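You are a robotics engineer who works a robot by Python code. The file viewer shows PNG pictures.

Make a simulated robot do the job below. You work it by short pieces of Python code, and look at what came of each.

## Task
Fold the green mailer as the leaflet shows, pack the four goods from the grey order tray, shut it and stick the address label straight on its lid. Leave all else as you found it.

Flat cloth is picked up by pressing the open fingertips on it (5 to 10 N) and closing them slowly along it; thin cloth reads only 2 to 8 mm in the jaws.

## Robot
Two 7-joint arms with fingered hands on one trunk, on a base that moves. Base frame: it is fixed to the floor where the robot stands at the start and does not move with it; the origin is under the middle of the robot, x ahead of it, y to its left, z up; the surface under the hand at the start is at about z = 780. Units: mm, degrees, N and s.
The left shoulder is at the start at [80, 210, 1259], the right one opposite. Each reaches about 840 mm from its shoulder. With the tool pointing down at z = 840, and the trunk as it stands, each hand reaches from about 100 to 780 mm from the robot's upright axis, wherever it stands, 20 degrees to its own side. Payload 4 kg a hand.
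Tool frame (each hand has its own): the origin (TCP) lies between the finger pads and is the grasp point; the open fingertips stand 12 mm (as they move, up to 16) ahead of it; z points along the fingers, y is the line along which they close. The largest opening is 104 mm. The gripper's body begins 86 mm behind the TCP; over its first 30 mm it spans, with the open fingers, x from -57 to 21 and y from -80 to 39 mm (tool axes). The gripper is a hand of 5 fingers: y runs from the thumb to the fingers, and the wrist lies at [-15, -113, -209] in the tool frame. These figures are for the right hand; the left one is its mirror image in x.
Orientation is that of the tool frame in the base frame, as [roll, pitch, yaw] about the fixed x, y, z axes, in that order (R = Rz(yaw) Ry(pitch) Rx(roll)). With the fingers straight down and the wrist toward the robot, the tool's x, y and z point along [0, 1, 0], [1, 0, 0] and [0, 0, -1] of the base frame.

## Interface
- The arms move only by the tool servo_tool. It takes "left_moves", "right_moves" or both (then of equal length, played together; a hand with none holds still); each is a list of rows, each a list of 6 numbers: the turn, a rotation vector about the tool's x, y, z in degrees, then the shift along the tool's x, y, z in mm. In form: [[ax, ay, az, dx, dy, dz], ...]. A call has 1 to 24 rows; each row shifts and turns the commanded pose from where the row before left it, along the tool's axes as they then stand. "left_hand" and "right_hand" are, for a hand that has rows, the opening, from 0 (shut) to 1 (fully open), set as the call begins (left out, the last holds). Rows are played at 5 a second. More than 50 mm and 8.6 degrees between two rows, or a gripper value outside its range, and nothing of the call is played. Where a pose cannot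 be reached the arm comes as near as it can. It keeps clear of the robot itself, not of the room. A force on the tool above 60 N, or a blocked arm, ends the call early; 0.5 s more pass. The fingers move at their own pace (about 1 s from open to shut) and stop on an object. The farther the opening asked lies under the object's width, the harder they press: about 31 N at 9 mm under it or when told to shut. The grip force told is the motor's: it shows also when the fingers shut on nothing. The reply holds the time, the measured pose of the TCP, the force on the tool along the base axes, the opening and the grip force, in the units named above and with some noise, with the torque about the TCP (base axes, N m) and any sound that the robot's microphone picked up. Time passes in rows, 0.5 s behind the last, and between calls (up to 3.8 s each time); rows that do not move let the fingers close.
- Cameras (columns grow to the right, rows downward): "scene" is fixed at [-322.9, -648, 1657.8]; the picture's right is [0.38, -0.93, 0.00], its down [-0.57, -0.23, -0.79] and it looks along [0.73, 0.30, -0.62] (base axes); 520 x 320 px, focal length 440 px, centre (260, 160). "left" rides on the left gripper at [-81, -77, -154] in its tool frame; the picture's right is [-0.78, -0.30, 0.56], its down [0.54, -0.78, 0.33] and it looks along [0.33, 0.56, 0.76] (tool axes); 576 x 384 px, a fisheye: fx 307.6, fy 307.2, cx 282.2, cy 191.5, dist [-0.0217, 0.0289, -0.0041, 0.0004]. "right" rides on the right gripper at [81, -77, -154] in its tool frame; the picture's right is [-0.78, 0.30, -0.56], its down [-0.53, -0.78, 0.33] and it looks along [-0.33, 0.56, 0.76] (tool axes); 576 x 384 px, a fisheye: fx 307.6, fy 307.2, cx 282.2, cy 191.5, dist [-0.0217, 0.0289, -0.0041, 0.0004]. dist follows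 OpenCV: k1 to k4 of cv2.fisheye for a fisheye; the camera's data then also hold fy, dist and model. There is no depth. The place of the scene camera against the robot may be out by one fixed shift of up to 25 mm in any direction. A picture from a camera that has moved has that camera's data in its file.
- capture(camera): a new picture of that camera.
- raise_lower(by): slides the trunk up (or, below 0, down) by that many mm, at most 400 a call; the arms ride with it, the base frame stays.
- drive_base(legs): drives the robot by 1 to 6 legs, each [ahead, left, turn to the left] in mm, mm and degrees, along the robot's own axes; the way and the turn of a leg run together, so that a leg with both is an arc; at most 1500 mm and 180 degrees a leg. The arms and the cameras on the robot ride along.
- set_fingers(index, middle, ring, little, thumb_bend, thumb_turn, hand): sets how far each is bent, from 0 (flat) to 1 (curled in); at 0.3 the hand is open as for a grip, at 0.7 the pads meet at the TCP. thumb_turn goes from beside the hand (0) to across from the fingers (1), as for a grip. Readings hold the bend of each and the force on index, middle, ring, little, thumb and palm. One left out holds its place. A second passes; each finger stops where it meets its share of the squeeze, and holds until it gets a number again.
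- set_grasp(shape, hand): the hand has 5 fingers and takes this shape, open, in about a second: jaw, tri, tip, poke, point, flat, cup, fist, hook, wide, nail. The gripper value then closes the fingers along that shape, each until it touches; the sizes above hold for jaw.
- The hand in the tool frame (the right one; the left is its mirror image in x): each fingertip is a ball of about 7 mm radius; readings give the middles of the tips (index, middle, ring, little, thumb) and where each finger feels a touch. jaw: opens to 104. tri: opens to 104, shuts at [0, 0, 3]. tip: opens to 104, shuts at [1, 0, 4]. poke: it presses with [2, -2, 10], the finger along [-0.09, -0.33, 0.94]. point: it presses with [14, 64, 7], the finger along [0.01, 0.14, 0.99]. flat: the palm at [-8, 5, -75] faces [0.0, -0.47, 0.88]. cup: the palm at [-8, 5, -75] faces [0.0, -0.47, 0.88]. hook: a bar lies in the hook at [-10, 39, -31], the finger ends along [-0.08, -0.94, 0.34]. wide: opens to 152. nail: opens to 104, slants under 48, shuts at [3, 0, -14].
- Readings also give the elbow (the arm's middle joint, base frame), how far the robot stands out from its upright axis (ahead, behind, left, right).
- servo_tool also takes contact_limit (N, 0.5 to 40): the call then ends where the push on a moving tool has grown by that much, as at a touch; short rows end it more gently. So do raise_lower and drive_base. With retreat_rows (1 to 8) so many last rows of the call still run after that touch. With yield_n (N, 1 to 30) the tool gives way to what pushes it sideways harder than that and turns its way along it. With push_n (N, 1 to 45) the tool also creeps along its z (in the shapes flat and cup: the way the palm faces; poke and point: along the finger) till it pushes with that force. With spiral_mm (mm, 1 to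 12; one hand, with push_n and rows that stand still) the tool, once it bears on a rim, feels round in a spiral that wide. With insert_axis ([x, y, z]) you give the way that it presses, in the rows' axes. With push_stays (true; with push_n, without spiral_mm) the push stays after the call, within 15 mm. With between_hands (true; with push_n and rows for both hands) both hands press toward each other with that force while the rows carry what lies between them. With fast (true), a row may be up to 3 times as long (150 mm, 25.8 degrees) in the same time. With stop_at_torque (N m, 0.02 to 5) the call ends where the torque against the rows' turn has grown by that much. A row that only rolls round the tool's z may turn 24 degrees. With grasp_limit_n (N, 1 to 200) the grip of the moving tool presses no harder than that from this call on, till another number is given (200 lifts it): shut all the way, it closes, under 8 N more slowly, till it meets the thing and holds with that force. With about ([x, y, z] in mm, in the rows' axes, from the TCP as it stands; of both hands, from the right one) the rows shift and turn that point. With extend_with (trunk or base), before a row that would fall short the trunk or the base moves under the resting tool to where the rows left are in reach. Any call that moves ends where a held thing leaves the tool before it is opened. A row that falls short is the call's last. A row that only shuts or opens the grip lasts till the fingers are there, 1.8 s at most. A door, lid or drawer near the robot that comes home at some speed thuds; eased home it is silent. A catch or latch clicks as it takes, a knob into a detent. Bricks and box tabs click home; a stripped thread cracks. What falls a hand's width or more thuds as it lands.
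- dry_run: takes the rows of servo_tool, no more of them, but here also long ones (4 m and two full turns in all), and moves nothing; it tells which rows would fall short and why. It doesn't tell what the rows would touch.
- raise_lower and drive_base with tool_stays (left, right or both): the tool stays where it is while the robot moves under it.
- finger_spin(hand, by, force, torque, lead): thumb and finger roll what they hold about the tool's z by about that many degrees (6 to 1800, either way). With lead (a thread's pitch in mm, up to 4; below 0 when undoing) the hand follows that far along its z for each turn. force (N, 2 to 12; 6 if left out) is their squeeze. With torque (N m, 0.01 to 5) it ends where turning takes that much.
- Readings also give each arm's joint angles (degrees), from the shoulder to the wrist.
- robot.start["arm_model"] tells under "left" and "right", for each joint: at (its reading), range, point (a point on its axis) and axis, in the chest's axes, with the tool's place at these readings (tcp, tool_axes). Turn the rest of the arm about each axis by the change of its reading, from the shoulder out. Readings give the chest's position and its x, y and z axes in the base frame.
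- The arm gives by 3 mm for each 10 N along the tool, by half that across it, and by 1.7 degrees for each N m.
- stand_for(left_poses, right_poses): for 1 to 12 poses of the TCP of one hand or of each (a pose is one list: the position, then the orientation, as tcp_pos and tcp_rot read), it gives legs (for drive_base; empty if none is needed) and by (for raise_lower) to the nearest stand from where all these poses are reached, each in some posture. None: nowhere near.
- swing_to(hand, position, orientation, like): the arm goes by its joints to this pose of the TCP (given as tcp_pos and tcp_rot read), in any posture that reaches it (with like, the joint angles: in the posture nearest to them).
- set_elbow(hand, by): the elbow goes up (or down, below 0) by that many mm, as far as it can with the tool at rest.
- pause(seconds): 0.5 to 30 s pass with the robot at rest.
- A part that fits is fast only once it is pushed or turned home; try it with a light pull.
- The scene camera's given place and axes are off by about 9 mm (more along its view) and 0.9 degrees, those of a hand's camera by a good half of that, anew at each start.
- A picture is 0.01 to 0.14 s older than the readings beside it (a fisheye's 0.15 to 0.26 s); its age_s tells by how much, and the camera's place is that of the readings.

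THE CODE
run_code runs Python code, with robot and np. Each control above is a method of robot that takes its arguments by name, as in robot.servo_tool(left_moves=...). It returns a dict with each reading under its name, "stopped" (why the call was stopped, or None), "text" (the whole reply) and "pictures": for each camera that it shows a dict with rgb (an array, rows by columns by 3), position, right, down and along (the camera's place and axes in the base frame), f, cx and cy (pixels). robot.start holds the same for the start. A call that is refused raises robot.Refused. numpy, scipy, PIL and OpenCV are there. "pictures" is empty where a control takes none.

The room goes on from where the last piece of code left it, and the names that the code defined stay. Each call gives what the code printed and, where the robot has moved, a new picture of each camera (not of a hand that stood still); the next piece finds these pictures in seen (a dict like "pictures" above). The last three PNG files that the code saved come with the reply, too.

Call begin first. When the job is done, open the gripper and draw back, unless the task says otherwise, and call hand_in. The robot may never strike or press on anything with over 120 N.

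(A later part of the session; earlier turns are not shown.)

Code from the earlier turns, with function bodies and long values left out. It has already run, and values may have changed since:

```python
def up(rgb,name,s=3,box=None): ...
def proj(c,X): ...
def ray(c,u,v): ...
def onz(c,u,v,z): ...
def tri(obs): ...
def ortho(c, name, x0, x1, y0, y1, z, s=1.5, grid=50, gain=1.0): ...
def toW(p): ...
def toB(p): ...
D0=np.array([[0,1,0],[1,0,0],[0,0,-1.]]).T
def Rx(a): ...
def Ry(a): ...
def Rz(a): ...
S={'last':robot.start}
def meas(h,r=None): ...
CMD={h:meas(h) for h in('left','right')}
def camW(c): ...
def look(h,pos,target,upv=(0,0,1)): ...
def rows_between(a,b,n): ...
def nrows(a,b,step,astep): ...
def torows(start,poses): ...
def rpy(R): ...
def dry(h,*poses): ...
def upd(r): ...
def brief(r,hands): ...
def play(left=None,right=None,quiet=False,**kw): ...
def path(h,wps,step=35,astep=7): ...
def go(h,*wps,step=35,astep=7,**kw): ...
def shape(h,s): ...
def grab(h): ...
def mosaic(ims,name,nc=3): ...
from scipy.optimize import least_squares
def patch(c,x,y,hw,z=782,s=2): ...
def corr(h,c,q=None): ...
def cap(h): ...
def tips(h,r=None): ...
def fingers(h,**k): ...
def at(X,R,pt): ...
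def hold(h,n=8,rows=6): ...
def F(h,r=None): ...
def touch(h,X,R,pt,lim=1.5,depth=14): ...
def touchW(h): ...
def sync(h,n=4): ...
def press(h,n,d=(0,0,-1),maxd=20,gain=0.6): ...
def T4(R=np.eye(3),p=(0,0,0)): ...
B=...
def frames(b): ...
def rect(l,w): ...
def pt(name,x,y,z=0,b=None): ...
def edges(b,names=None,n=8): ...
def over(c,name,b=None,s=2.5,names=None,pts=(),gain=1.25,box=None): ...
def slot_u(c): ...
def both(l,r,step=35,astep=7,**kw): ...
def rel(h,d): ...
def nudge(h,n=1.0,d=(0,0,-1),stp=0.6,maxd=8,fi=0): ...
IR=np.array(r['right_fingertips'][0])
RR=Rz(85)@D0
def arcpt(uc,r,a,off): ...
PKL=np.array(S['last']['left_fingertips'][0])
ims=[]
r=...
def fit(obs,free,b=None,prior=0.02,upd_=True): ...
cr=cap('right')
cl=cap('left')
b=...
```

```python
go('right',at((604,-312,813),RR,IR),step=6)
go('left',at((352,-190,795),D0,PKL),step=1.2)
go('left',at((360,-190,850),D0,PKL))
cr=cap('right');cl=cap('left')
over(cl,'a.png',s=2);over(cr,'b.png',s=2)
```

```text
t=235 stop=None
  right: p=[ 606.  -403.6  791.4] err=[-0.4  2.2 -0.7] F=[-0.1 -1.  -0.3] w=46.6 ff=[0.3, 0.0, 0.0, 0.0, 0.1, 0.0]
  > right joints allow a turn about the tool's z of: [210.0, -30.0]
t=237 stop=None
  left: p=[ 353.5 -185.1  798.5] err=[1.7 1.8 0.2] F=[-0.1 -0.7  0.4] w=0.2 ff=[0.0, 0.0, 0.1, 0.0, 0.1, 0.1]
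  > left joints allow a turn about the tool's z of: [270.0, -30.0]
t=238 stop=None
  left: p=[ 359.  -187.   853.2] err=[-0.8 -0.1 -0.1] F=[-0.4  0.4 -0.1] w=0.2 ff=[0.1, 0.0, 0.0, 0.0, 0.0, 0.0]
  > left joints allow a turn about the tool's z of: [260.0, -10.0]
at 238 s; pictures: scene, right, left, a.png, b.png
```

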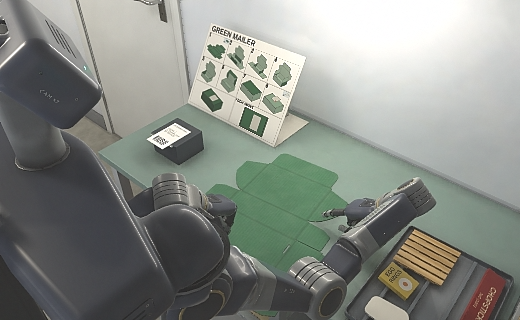

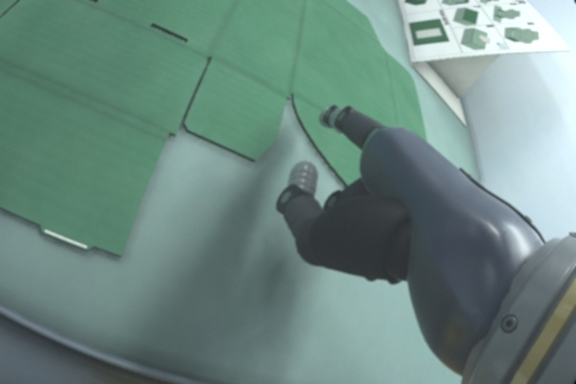

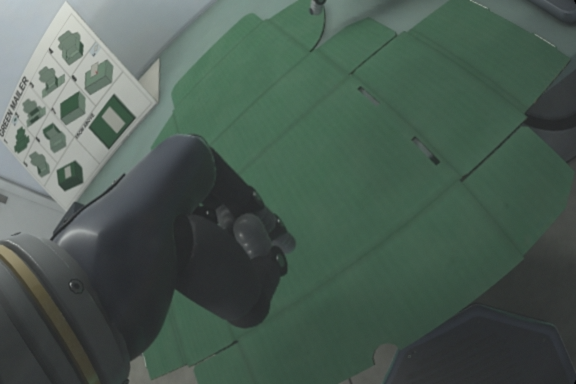

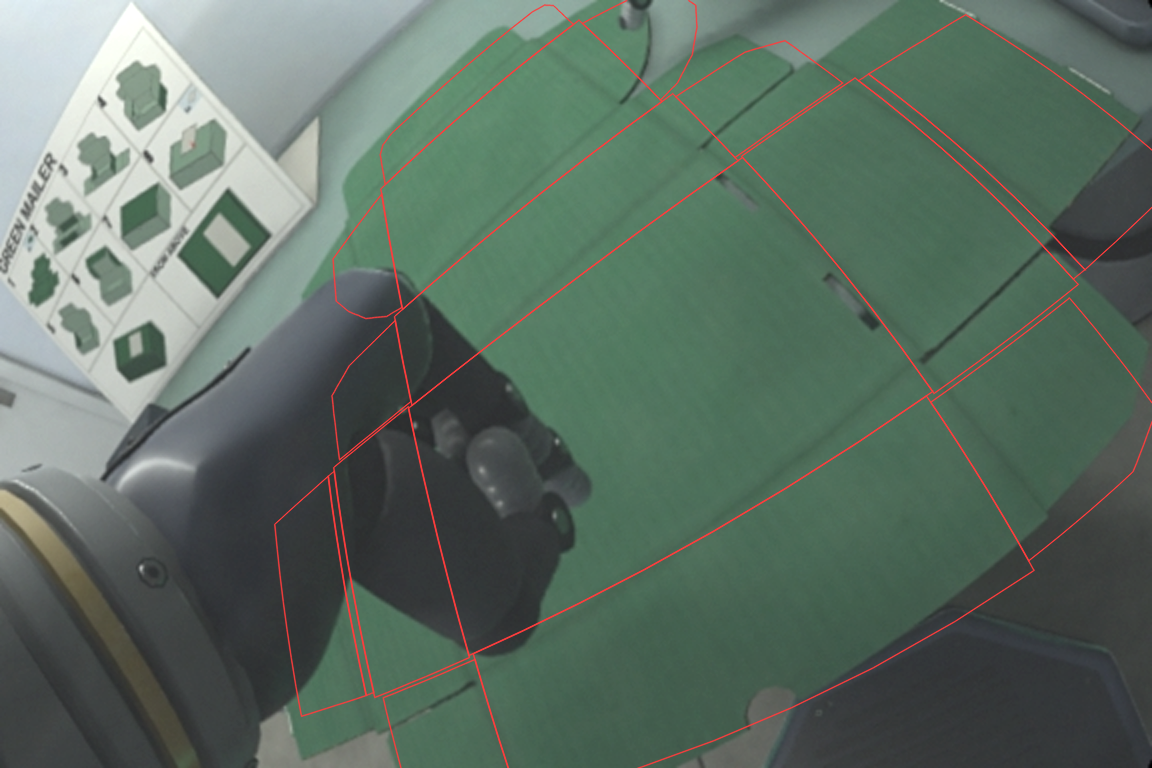

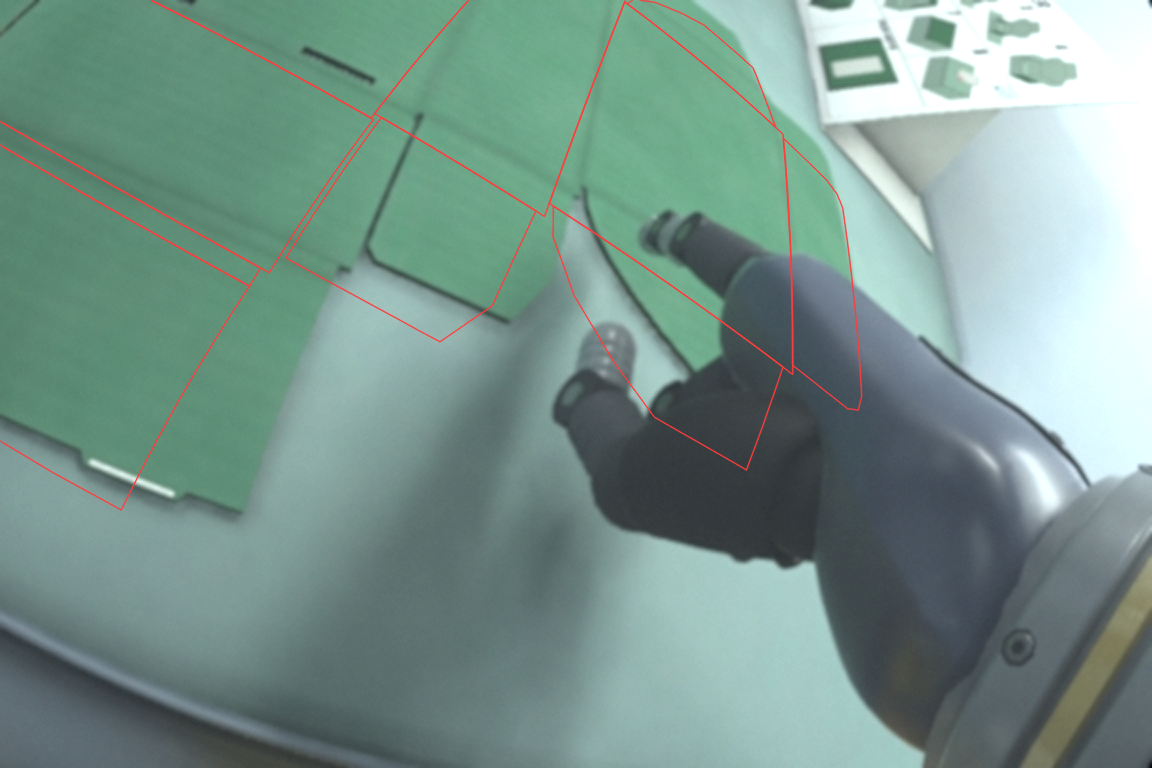

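```python
b=fit([(cr,'ebr',0,3,209,57),(cr,'ebr',72,57,255,161),(cr,'wr',0,2,292,94),(cr,'ir',73,71,121,256),(cl,'base',-76,-117.5,462,181),(cl,'base',76,-117.5,351,74),(cl,'wr',0,2,311,51),(cl,'base',-76,117.5,237,342)],['u','v','yaw'])
over(cl,'a.png',s=2);over(cr,'b.png',s=2)
print(pt('base',-76,0),pt('wr',45,34),pt('wr',65,90))
```

```text
{'u': 418.6, 'v': -185.7, 'yaw': 7.0} res [ 2. -1. -1. -1.  1. -1. -0.  2. -4. -1.  3.  5.  1.  5.  3. -5.]
[ 343.2 -194.9  782. ] [ 621.7 -313.3  782. ] [ 679.7 -326.3  782. ]
at 238 s; pictures: a.png, b.png
```

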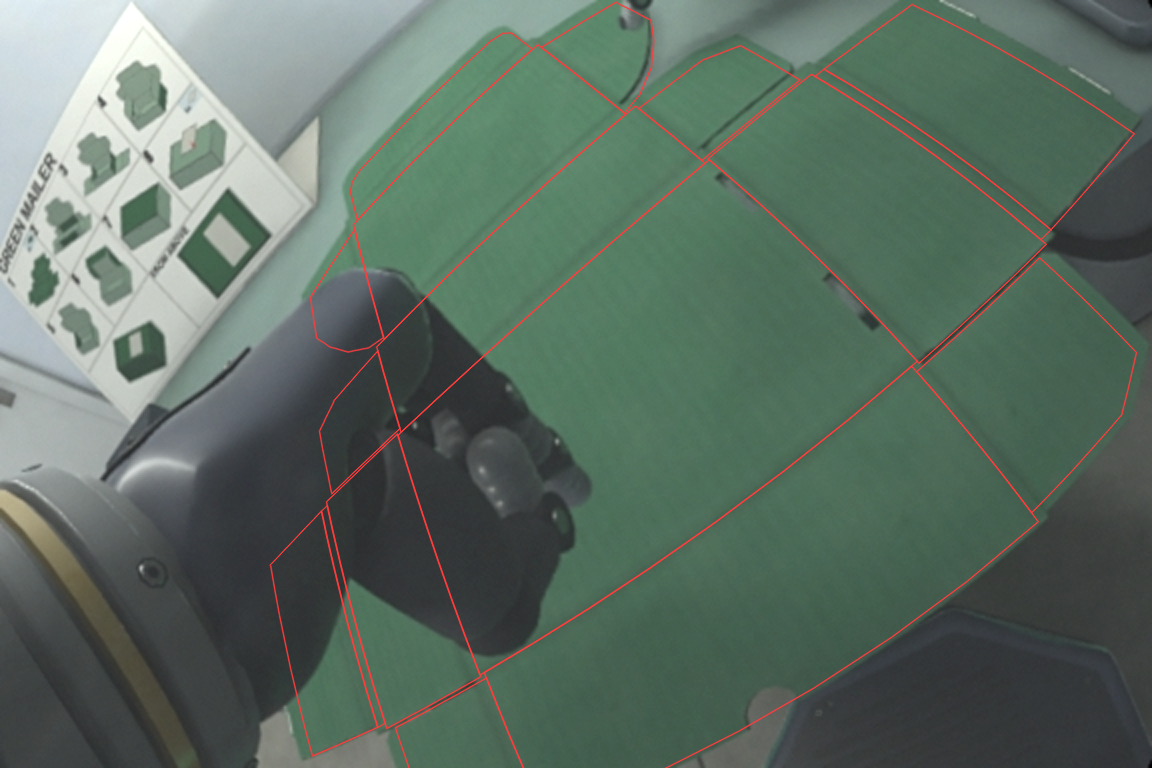

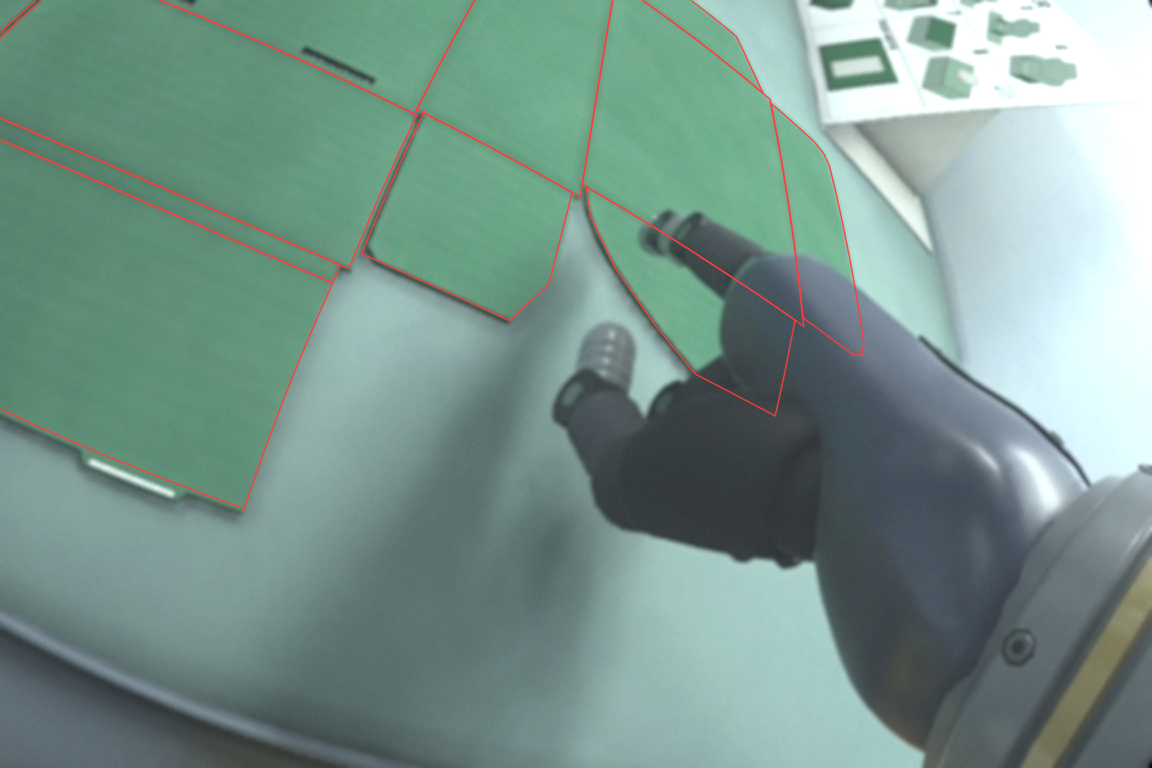

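```python
go('left',at((400,-188,800),D0,PKL),at((400,-188,791),D0,PKL),quiet=True);press('left',3)
X=pt('ebr',40,82);print(X)
go('right',at((X[0],X[1],810),RR,IR),at((X[0],X[1],791),RR,IR),step=8,contact_limit=3)
nudge('right',0.5)
go('right',rel('right',(-24,-17,0)),step=2)
go('right',rel('right',(5,0,30)),quiet=True)
B.update(u=418,v=-190,yaw=0.5)
cr=cap('right');cl=cap('left')
over(cl,'a.png',s=2);over(cr,'b.png',s=2)
```

```text
press left 1.1 [-1.7 -0.4  3.9] [4.0, 0.0, 0.1, 0.1, 0.0, 0.1]
[ 594.3 -319.7  782. ]
t=245 stop=None
  right: p=[ 595.7 -412.4  769.9] err=[-0.9  1.1 -0.2] F=[ 0.1 -0.2 -0.6] w=47.7 ff=[0.0, 0.1, 0.1, 0.1, 0.1, 0.1]
  > right joints allow a turn about the tool's z of: [220.0, -30.0]
nudge right 6.0 [1.1, 0.0, 0.1, 0.0, 0.0, 0.0] [ 591.6 -318.4  787. ] [[592.3, -317.2, 780.3], None, None, None, None]
t=255 stop=None
  right: p=[ 571.7 -429.3  763.4] err=[-0.9  1.2 -0.7] F=[-0.3  0.3 -0.2] w=50.3 ff=[0.1, 0.1, 0.0, 0.0, 0.1, 0.0]
  > right joints allow a turn about the tool's z of: [240.0, -50.0]
at 256 s; pictures: scene, right, left, a.png, b.png
```

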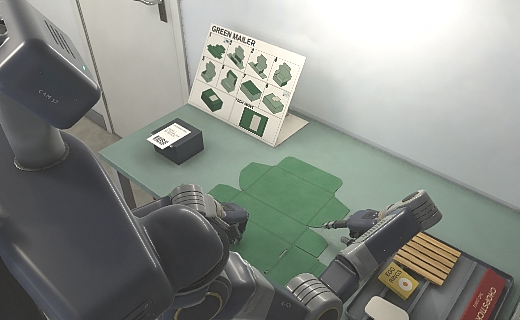

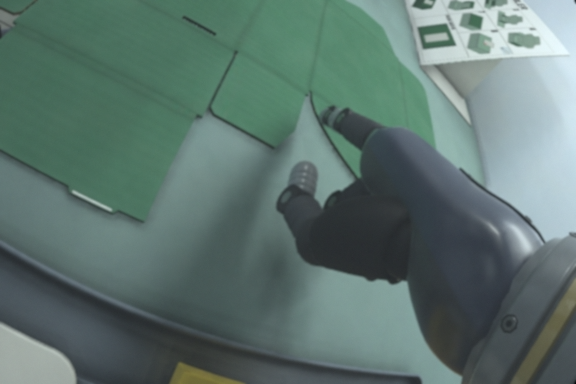

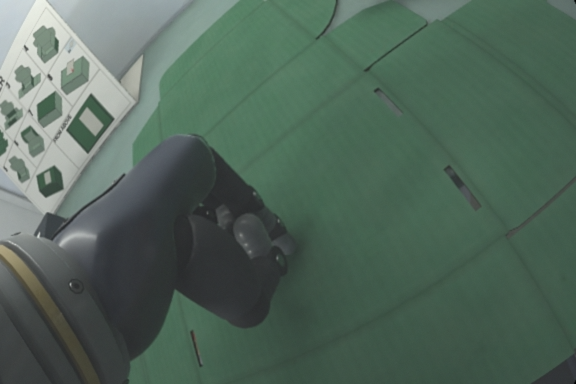

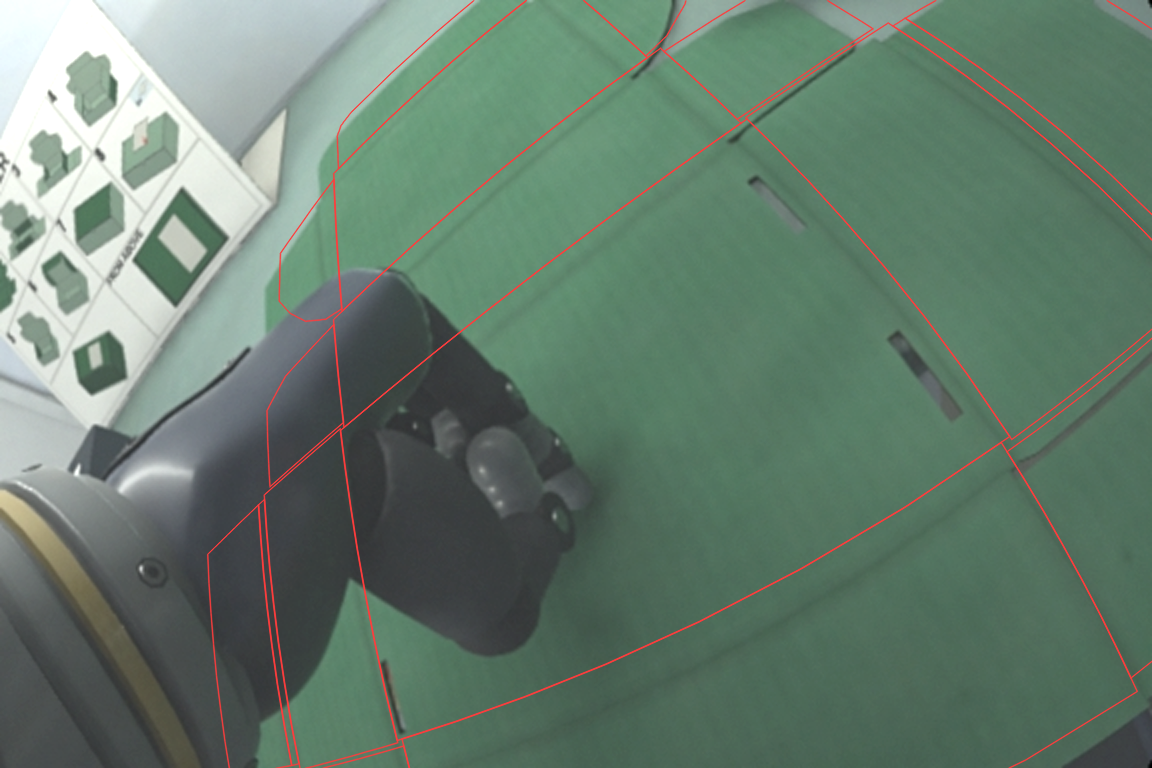

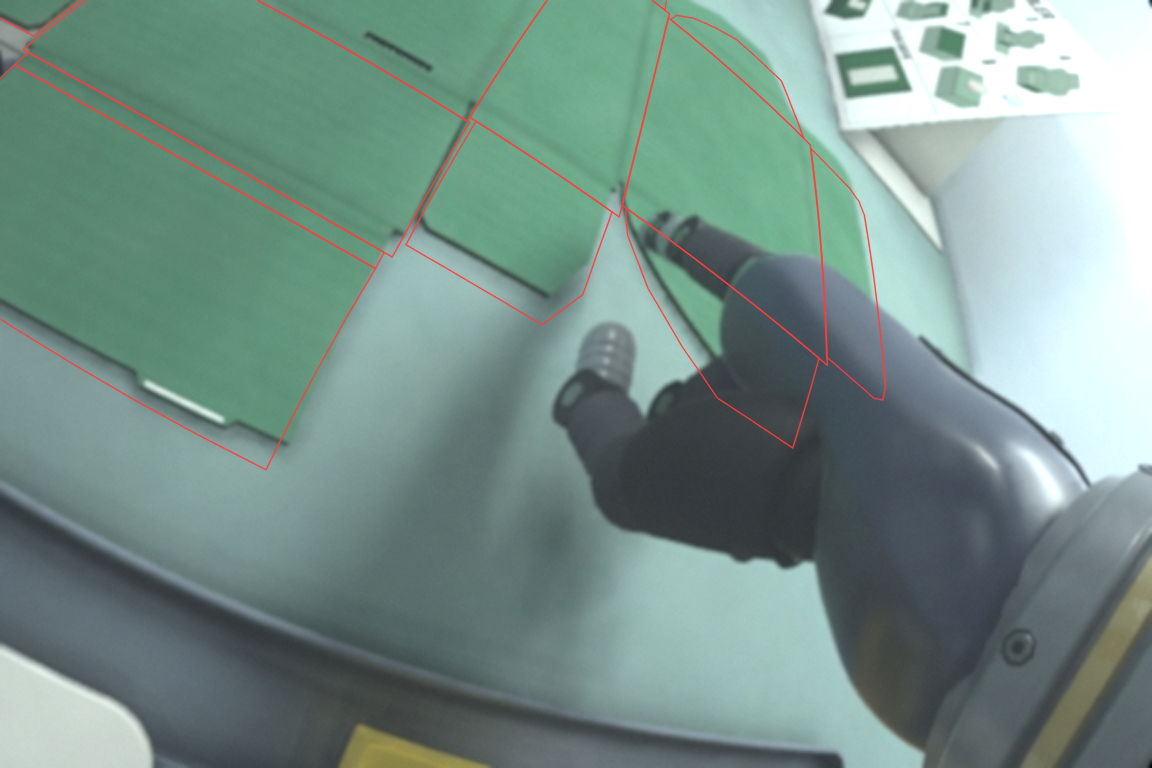

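```python
b=fit([(cr,'ebr',0,3,236,52),(cr,'ebr',72,57,274,148),(cr,'wr',0,2,311,92),(cr,'ir',73,71,143,221),(cl,'base',-76,-117.5,507,236),(cl,'base',76,-117.5,366,71),(cl,'wr',0,2,317,38)],['u','v','yaw'])
go('right',at((600,-375,830),RR,IR),quiet=True)
go('left',rel('left',(0,0,50)),quiet=True)
shape('left','jaw')
r=go('left',((385,-185,840),D0),left_hand=0.75);print(r['left_fingertips'])
print(sync('left'))
TL=np.array(S['last']['left_fingertips'][4]);print(tips('left'),pt('base',-76,0))
```

```text
{'u': 407.3, 'v': -183.8, 'yaw': 3.2} res [ 0. -2. -1. -1. -1. -2. -1.  2. -2. -8.  0. -2. -4.  0.]
t=259 stop=None
  left: p=[ 384.5 -183.3  840.2] err=[-0.5  1.7  0.2] F=[-0.2  0.5 -0.1] w=78.5 ff=[0.1, 0.0, 0.1, 0.0, 0.1, 0.1]
  > left joints allow a turn about the tool's z of: [260.0, -20.0]
[[-5.5, 48.2, 3.9], [10.9, 47.2, 4.3], [26.8, 47.9, -0.4], [43.0, 48.7, -14.6], [-0.1, -47.5, 2.2]]
[-0.   1.5  0.2]
[[ 429.7 -189.6  836.5]
 [ 430.7 -172.2  836. ]
 [ 431.9 -157.1  840.4]
 [ 430.7 -140.   854.4]
 [ 337.7 -183.5  836.9]] [ 331.4 -188.1  782. ]
at 261 s; pictures: scene, right, left
```

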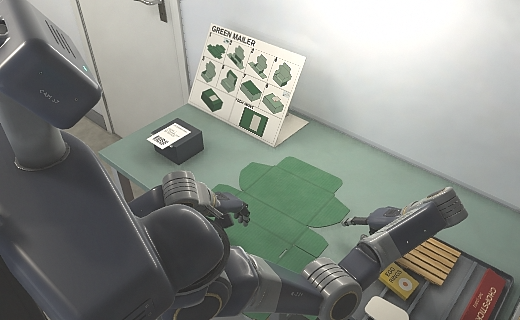

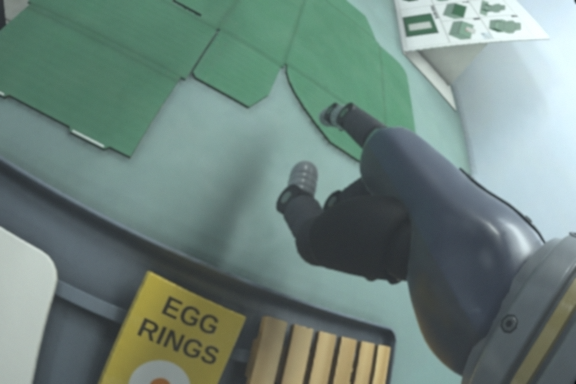

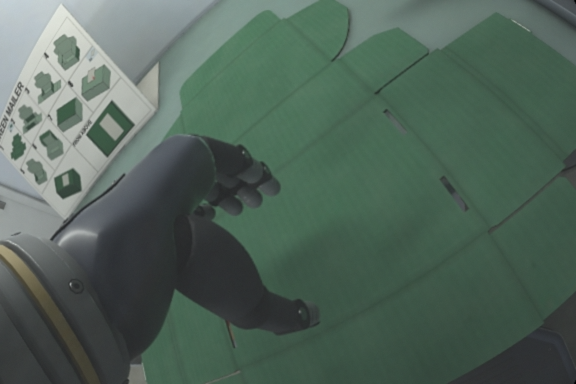

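```python
def rotabout(pose,X,R): return (np.array(X)+R@(pose[0]-np.array(X)),R@pose[1])
RL=Ry(-1)@D0
go('left',((394,-188,803),RL),quiet=True)
go('left',((394,-188,790),RL),step=2,contact_limit=3)
press('left',6);print(touchW('left'))
H0=CMD['left'];EDGE=np.array([384,0,780.])
ps=[rotabout(H0,EDGE,Ry(-a)) for a in np.arange(1.5,15.1,1.5)]
dry('left',*ps)
play(left=ps)
print(touchW('left'))
cr=cap('right');b=dict(B);b.update(pitch=-15,u=384+(B['u']-384)*.966,z=782+(B['u']-384)*.259,back=-2,lid=-3);over(cr,'b.png',b,s=2)
```

```text
t=264 stop=stopped in row 7 (left hand): the force on the tool changed by as much as was asked; the commanded pose now lies on the row's line, as far along as the tool got
  left: p=[ 395.1 -188.9  794.1] err=[ 1.1 -0.9  4.1] F=[-0.4  0.1  2.2] w=77.5 ff=[0.0, 1.6, 0.1, 0.0, 0.8, 0.0]
  > left joints allow a turn about the tool's z of: [250.0, -40.0]
  > stopped in row 7 (left hand): the force on the tool changed by as much as was asked; the commanded pose now lies on the row's line, as far along as the tool got
press left 2.0 [-2.6  0.8  5.5] [0.0, 1.8, 0.1, 0.1, 3.8, 0.0]
[None, [442.6, -180.1, 783.1], None, None, [339.7, -194.4, 782.7]]
every row is in reach
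left fingertips at the last pose, as now bent (base frame): [[348.0, -328.0, 804.0], [354.0, -313.0, 804.0], [358.0, -297.0, 808.0], [359.0, -280.0, 821.0], [264.0, -293.0, 779.0]]
t=269 stop=None
  left: p=[ 390.7 -189.3  796.2] err=[-0.9 -0.4  1.6] F=[-1.5  0.6  3.1] w=74.5 ff=[0.1, 0.5, 0.0, 0.0, 2.9, 0.0]
  > left joints allow a turn about the tool's z of: [290.0, -50.0]
[None, [438.1, -182.7, 798.1], None, None, [344.0, -193.1, 772.0]]
at 269 s; pictures: scene, left, b.png
```

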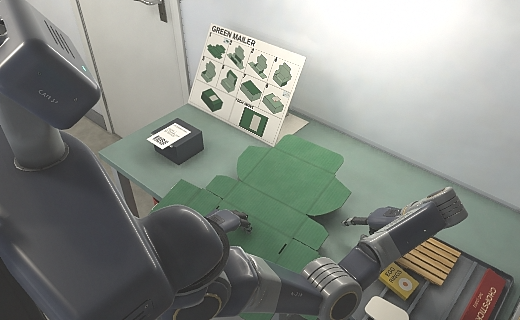

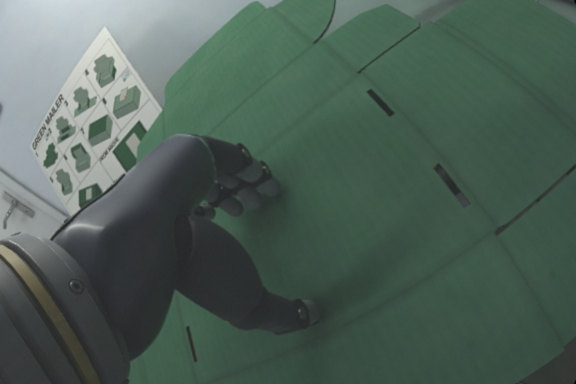

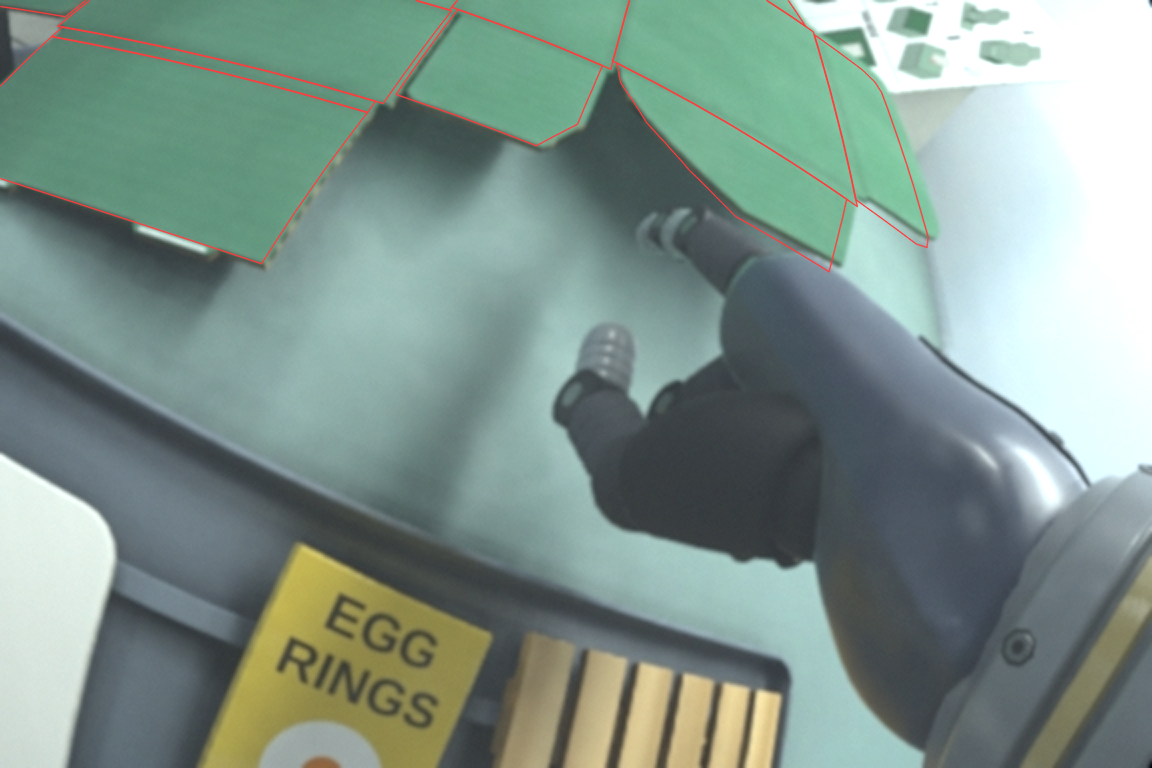

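```python
X=pt('wr',12,42,b=b);print(X,pt('wr',51,42,b=b))
RR1=Rz(93)@Ry(-10)@D0
go('right',at((X[0]+2,-372,808),RR1,IR),step=8,contact_limit=3)
go('right',at((X[0],X[1],808),RR1,IR),step=5,contact_limit=2)
print(touchW('right'),tips('right'))
RR2=Rz(93)@Ry(-24)@D0
go('right',at((X[0]-2,X[1],832),RR2,IR),step=3,astep=2)
print(touchW('right'),F('left'))
cr=cap('right');over(cr,'b.png',b,s=2)
```

```text
[ 601.7 -291.5  832.1] [ 603.9 -330.4  832.1]
t=272 stop=None
  right: p=[ 613.8 -460.1  779.9] err=[-5.  -0.6  8.7] F=[-0.2  0.3  0.7] w=47.5 ff=[0.1, 0.0, 0.0, 0.0, 0.0, 0.0]
  > right hand out of reach, approached as far as the arm can: row 6 (row 6: joint 4 at its end (1 is at the shoulder); short by 8.0 mm and 2.0 degrees)
  > right joints allow a turn about the tool's z of: [220.0, 0.0]
t=276 stop=None
  right: p=[ 611.1 -378.3  776.3] err=[-5.7  0.7  5.1] F=[ 0.3 -1.3 -1. ] w=51.4 ff=[1.2, 0.1, 0.0, 0.1, 0.1, 0.1]
  > right joints allow a turn about the tool's z of: [220.0, -10.0]
[[597.8, -319.0, 844.8], None, None, None, None] [[ 595.7 -286.   813.8]
 [ 621.2 -392.7  831.6]
 [ 636.2 -397.1  836.8]
 [ 647.6 -396.7  841.2]
 [ 592.3 -351.7  806.3]]
t=278 stop=None
  right: p=[ 611.1 -366.8  780.1] err=[-3.1  0.6  5.1] F=[ 0.8  0.7 -0.7] w=52.9 ff=[1.0, 0.0, 0.1, 0.0, 0.0, 0.1]
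  > right joints allow a turn about the tool's z of: [220.0, 0.0]
[[595.1, -318.0, 857.7], None, None, None, None] [-0.1  1.2  4. ]
at 278 s; pictures: scene, right, left, b.png
```

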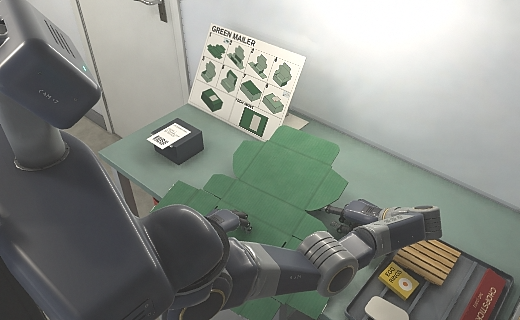

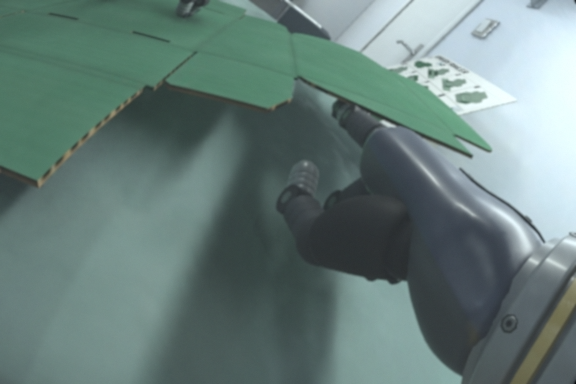

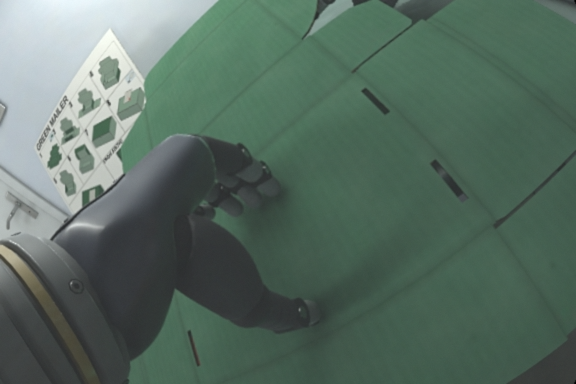

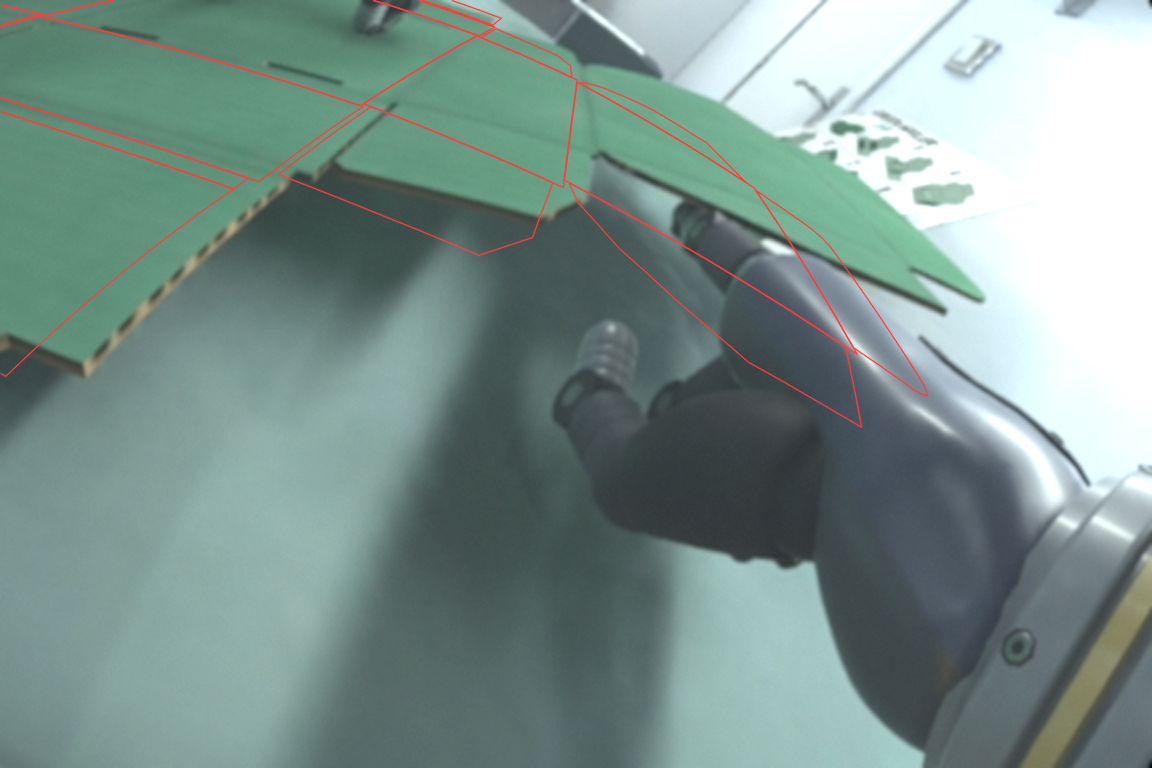

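```python
ps=[rotabout(H0,EDGE,Ry(-a)) for a in np.arange(13.5,-1.1,-1.5)]
play(left=ps)
press('left',10)
print(touchW('left'),touchW('right'),F('right'))
cr=cap('right');cl=cap('left')
up(cl['rgb'],'a.png',2);up(cr['rgb'],'b.png',2)
```

```text
t=280 stop=None
  left: p=[ 395.4 -188.   796.9] err=[0.3 1.  4.8] F=[-1.2  0.7 10.2] w=77.7 ff=[0.1, 9.6, 0.0, 0.0, 0.0, 0.1]
  > left joints allow a turn about the tool's z of: [250.0, -40.0]
press left 2.9 [-1.4 -0.1 10.5] [0.1, 7.5, 0.1, 0.0, 3.0, 0.1]
[None, [443.9, -179.8, 784.7], None, None, [343.5, -192.6, 783.3]] [[590.5, -315.7, 847.8], None, None, None, None] [ 0.9  0.3 -1.3]
at 286 s; pictures: scene, right, left, a.png, b.png
```

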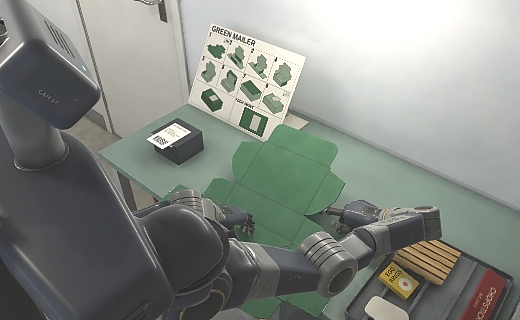

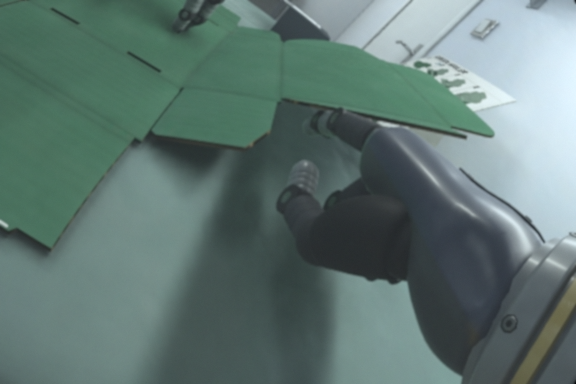

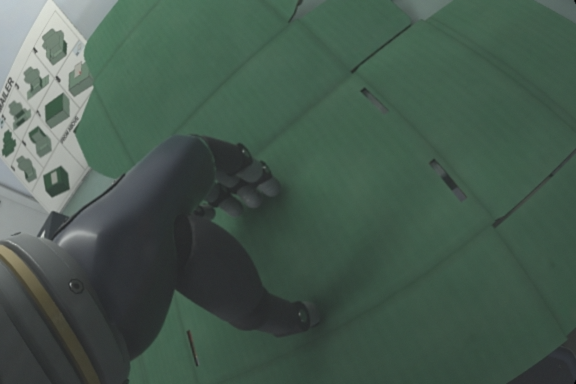

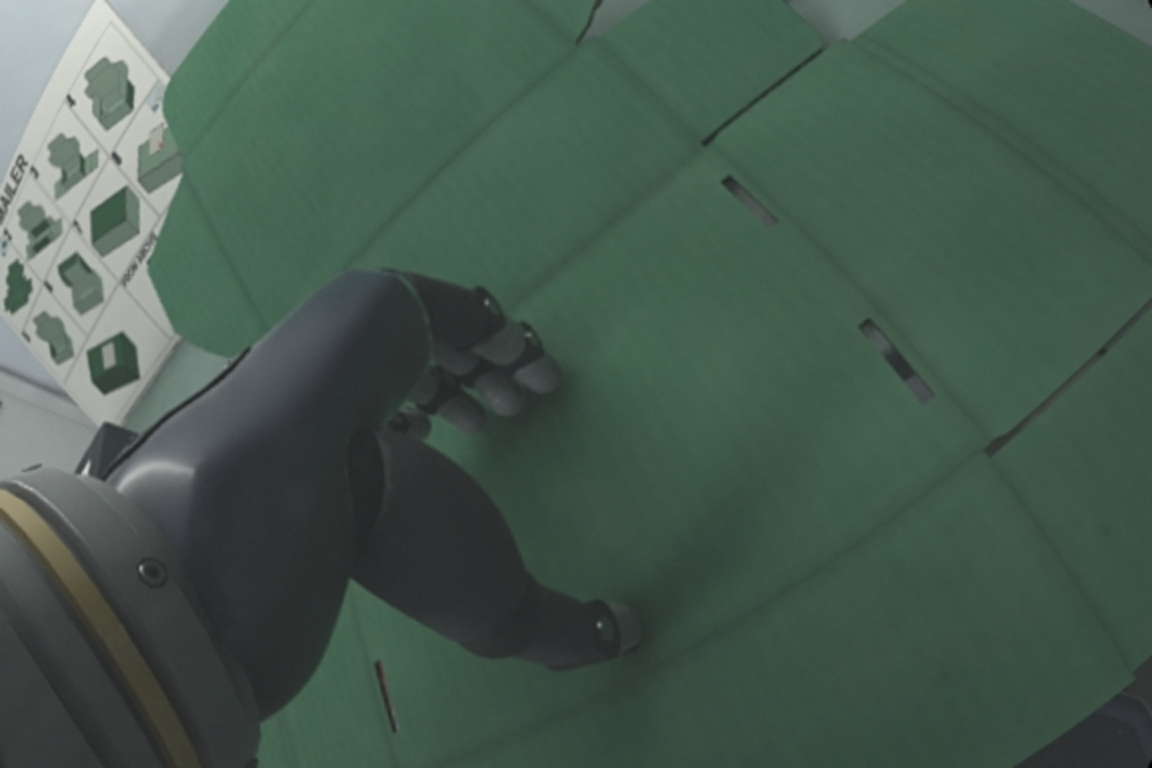

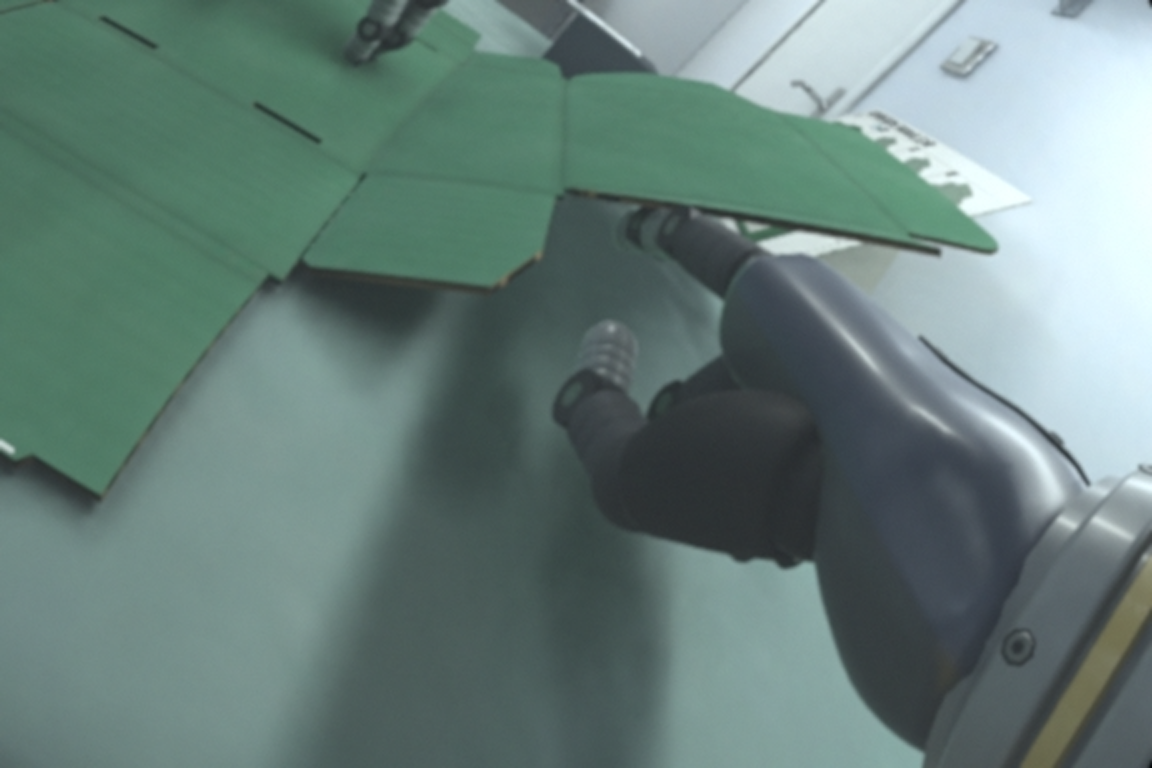

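```python
b=fit([(cr,'ebr',0,3,181,88),(cr,'ebr',72,57,250,143),(cr,'wr',0,2,283,95),(cr,'ir',73,71,50,247),(cr,'wr',65,119,469,125),(cr,'base',56,-111.5,159,70),(cr,'base',-56,-111.5,51,9),(cl,'base',-76,-117.5,494,227),(cl,'base',76,-117.5,352,72),(cl,'wr',0,2,289,21),(cl,'base',-56,111.5,197,365),(cl,'wl',65,-119,74,131)],['u','v','yaw','back','lid','wr'])
over(cl,'a.png',s=2);over(cr,'b.png',s=2)
print(tips('right')[0], np.linalg.inv(frames(B)['back'])@np.r_[tips('right')[0],1],np.linalg.inv(frames(B)['back'])@np.r_[touchW('right')[0],1])
```

```text
{'u': 410.2, 'v': -181.1, 'yaw': 5.6, 'back': 29.4, 'lid': 3.2, 'wr': 21.2} res [ 2. -2. -7.  1.  0. -1. -1.  3. -1. -0. -0.  1. -0. -4. -3. -9.  2.  2. -3.  2. -1. -1. -0.  3.]
[ 590.9 -295.5  823.1] [ 101.  -131.4   -9.8    1. ] [ 111.  -151.5   12.9    1. ]
at 286 s; pictures: a.png, b.png
```

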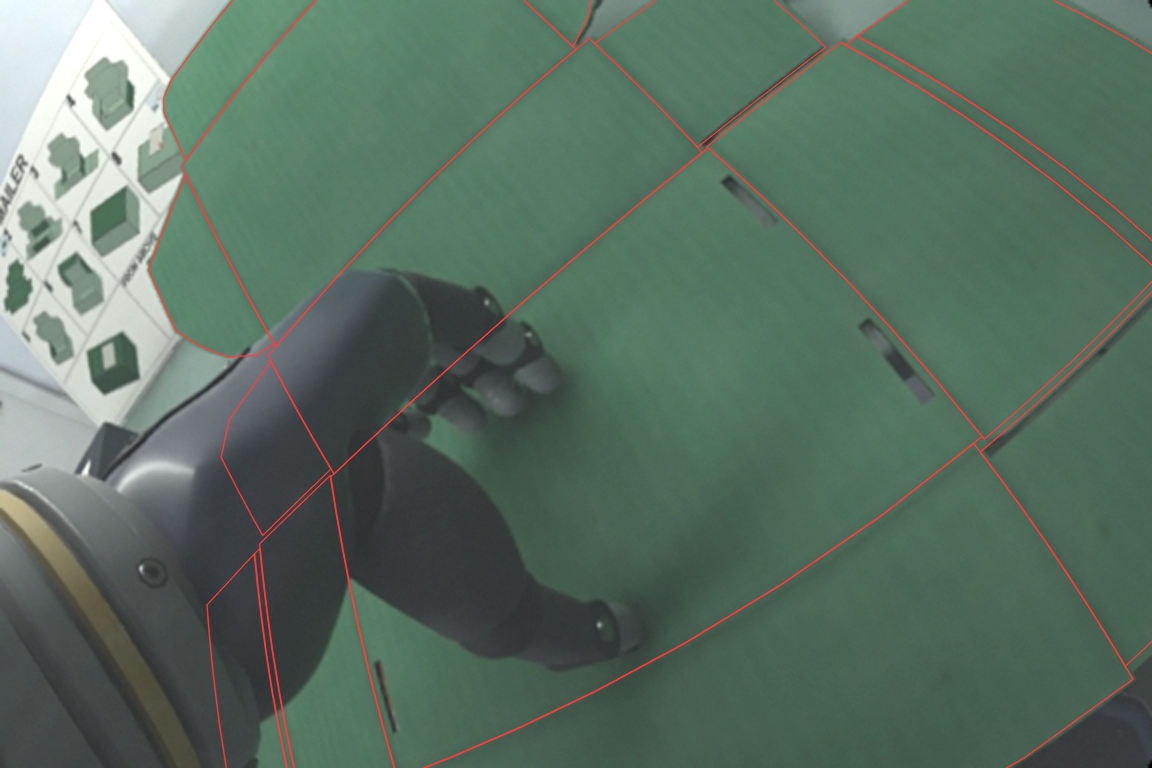

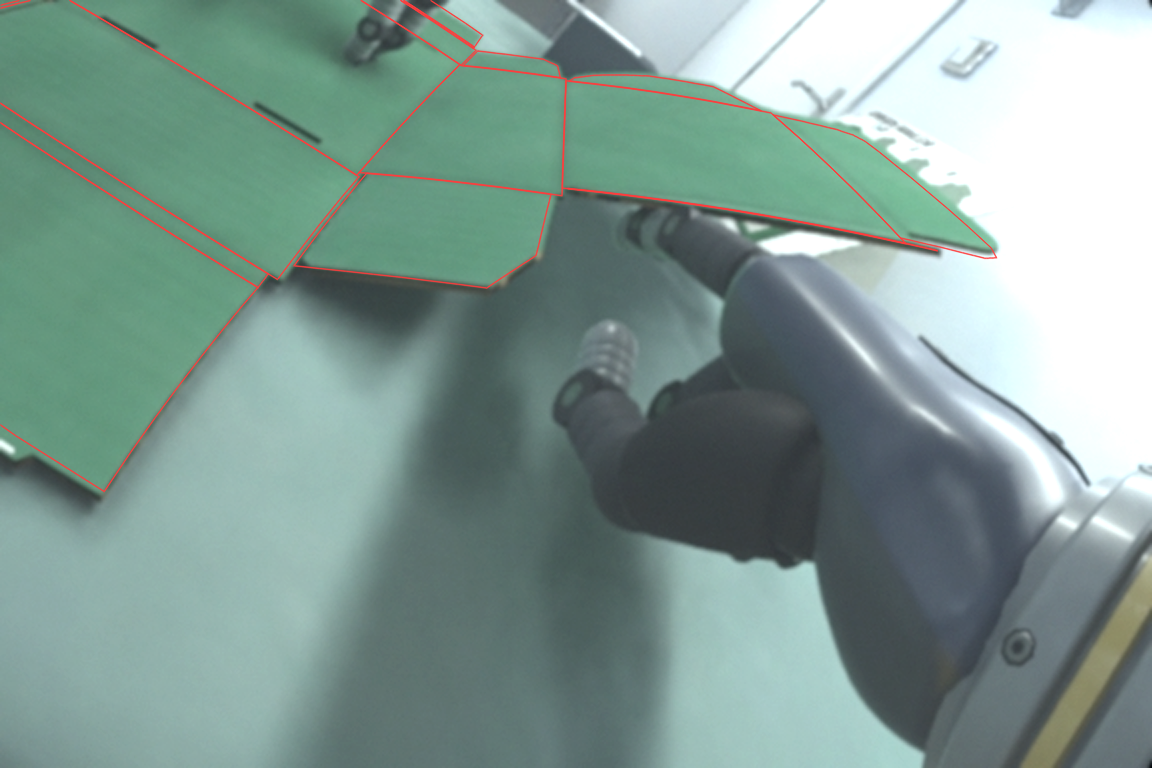

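```python
IR=np.array([10.5,93.2,-20.9])
def bpt(name,x,y,z,**k):
    b=dict(B);b.update(k);return pt(name,x,y,z,b)
def wp(a):
    t=np.clip((a-30)/45,0,1)
    return at(bpt('back',105,-98,-8,back=a),Rz(95+10*t)@Ry(-24+10*t)@D0,IR)
for a0,a1 in((34,50),(55,75),(80,90),(95,105)):
    r=go('right',*[wp(a) for a in range(a0,a1+1,4 if a0==34 else 5)],step=7,astep=3,quiet=True)
    r=upd(robot.pause(seconds=0.6))
    print(a1,r['stopped'],tips('right')[0],F('right'),r['right_finger forces'],touchW('right'),F('left'))
cr=cap('right');cl=cap('left')
B.update(back=105,wr=15,lid=3)
over(cl,'a.png',s=2);over(cr,'b.png',s=2)
```

```text
50 None [ 559.3 -262.3  855.3] [ 2.   0.8 -0.4] [2.3, 0.0, 0.0, 0.1, 0.1, 0.0] [[561.7, -296.4, 880.6], None, None, None, None] [-1.5 -0.2 10.4]
75 None [ 531.3 -255.8  893.2] [ 1.7  1.2 -1.1] [1.8, 0.1, 0.1, 0.1, 0.0, 0.0] [[528.2, -273.2, 905.0], None, None, None, None] [-0.7 -0.8 10.1]
90 None [ 503.5 -256.2  899.5] [ 1.2 -0.2 -0.8] [1.6, 0.1, 0.0, 0.0, 0.1, 0.0] [[498.1, -256.8, 900.2], None, None, None, None] [ 0.8 -0.7 11.2]
105 None [ 474.9 -261.3  895. ] [1.  0.2 0. ] [1.5, 0.1, 0.0, 0.0, 0.0, 0.0] [[469.1, -259.7, 892.7], None, None, None, None] [ 0.2  0.2 10.9]
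at 300 s; pictures: scene, right, a.png, b.png
```

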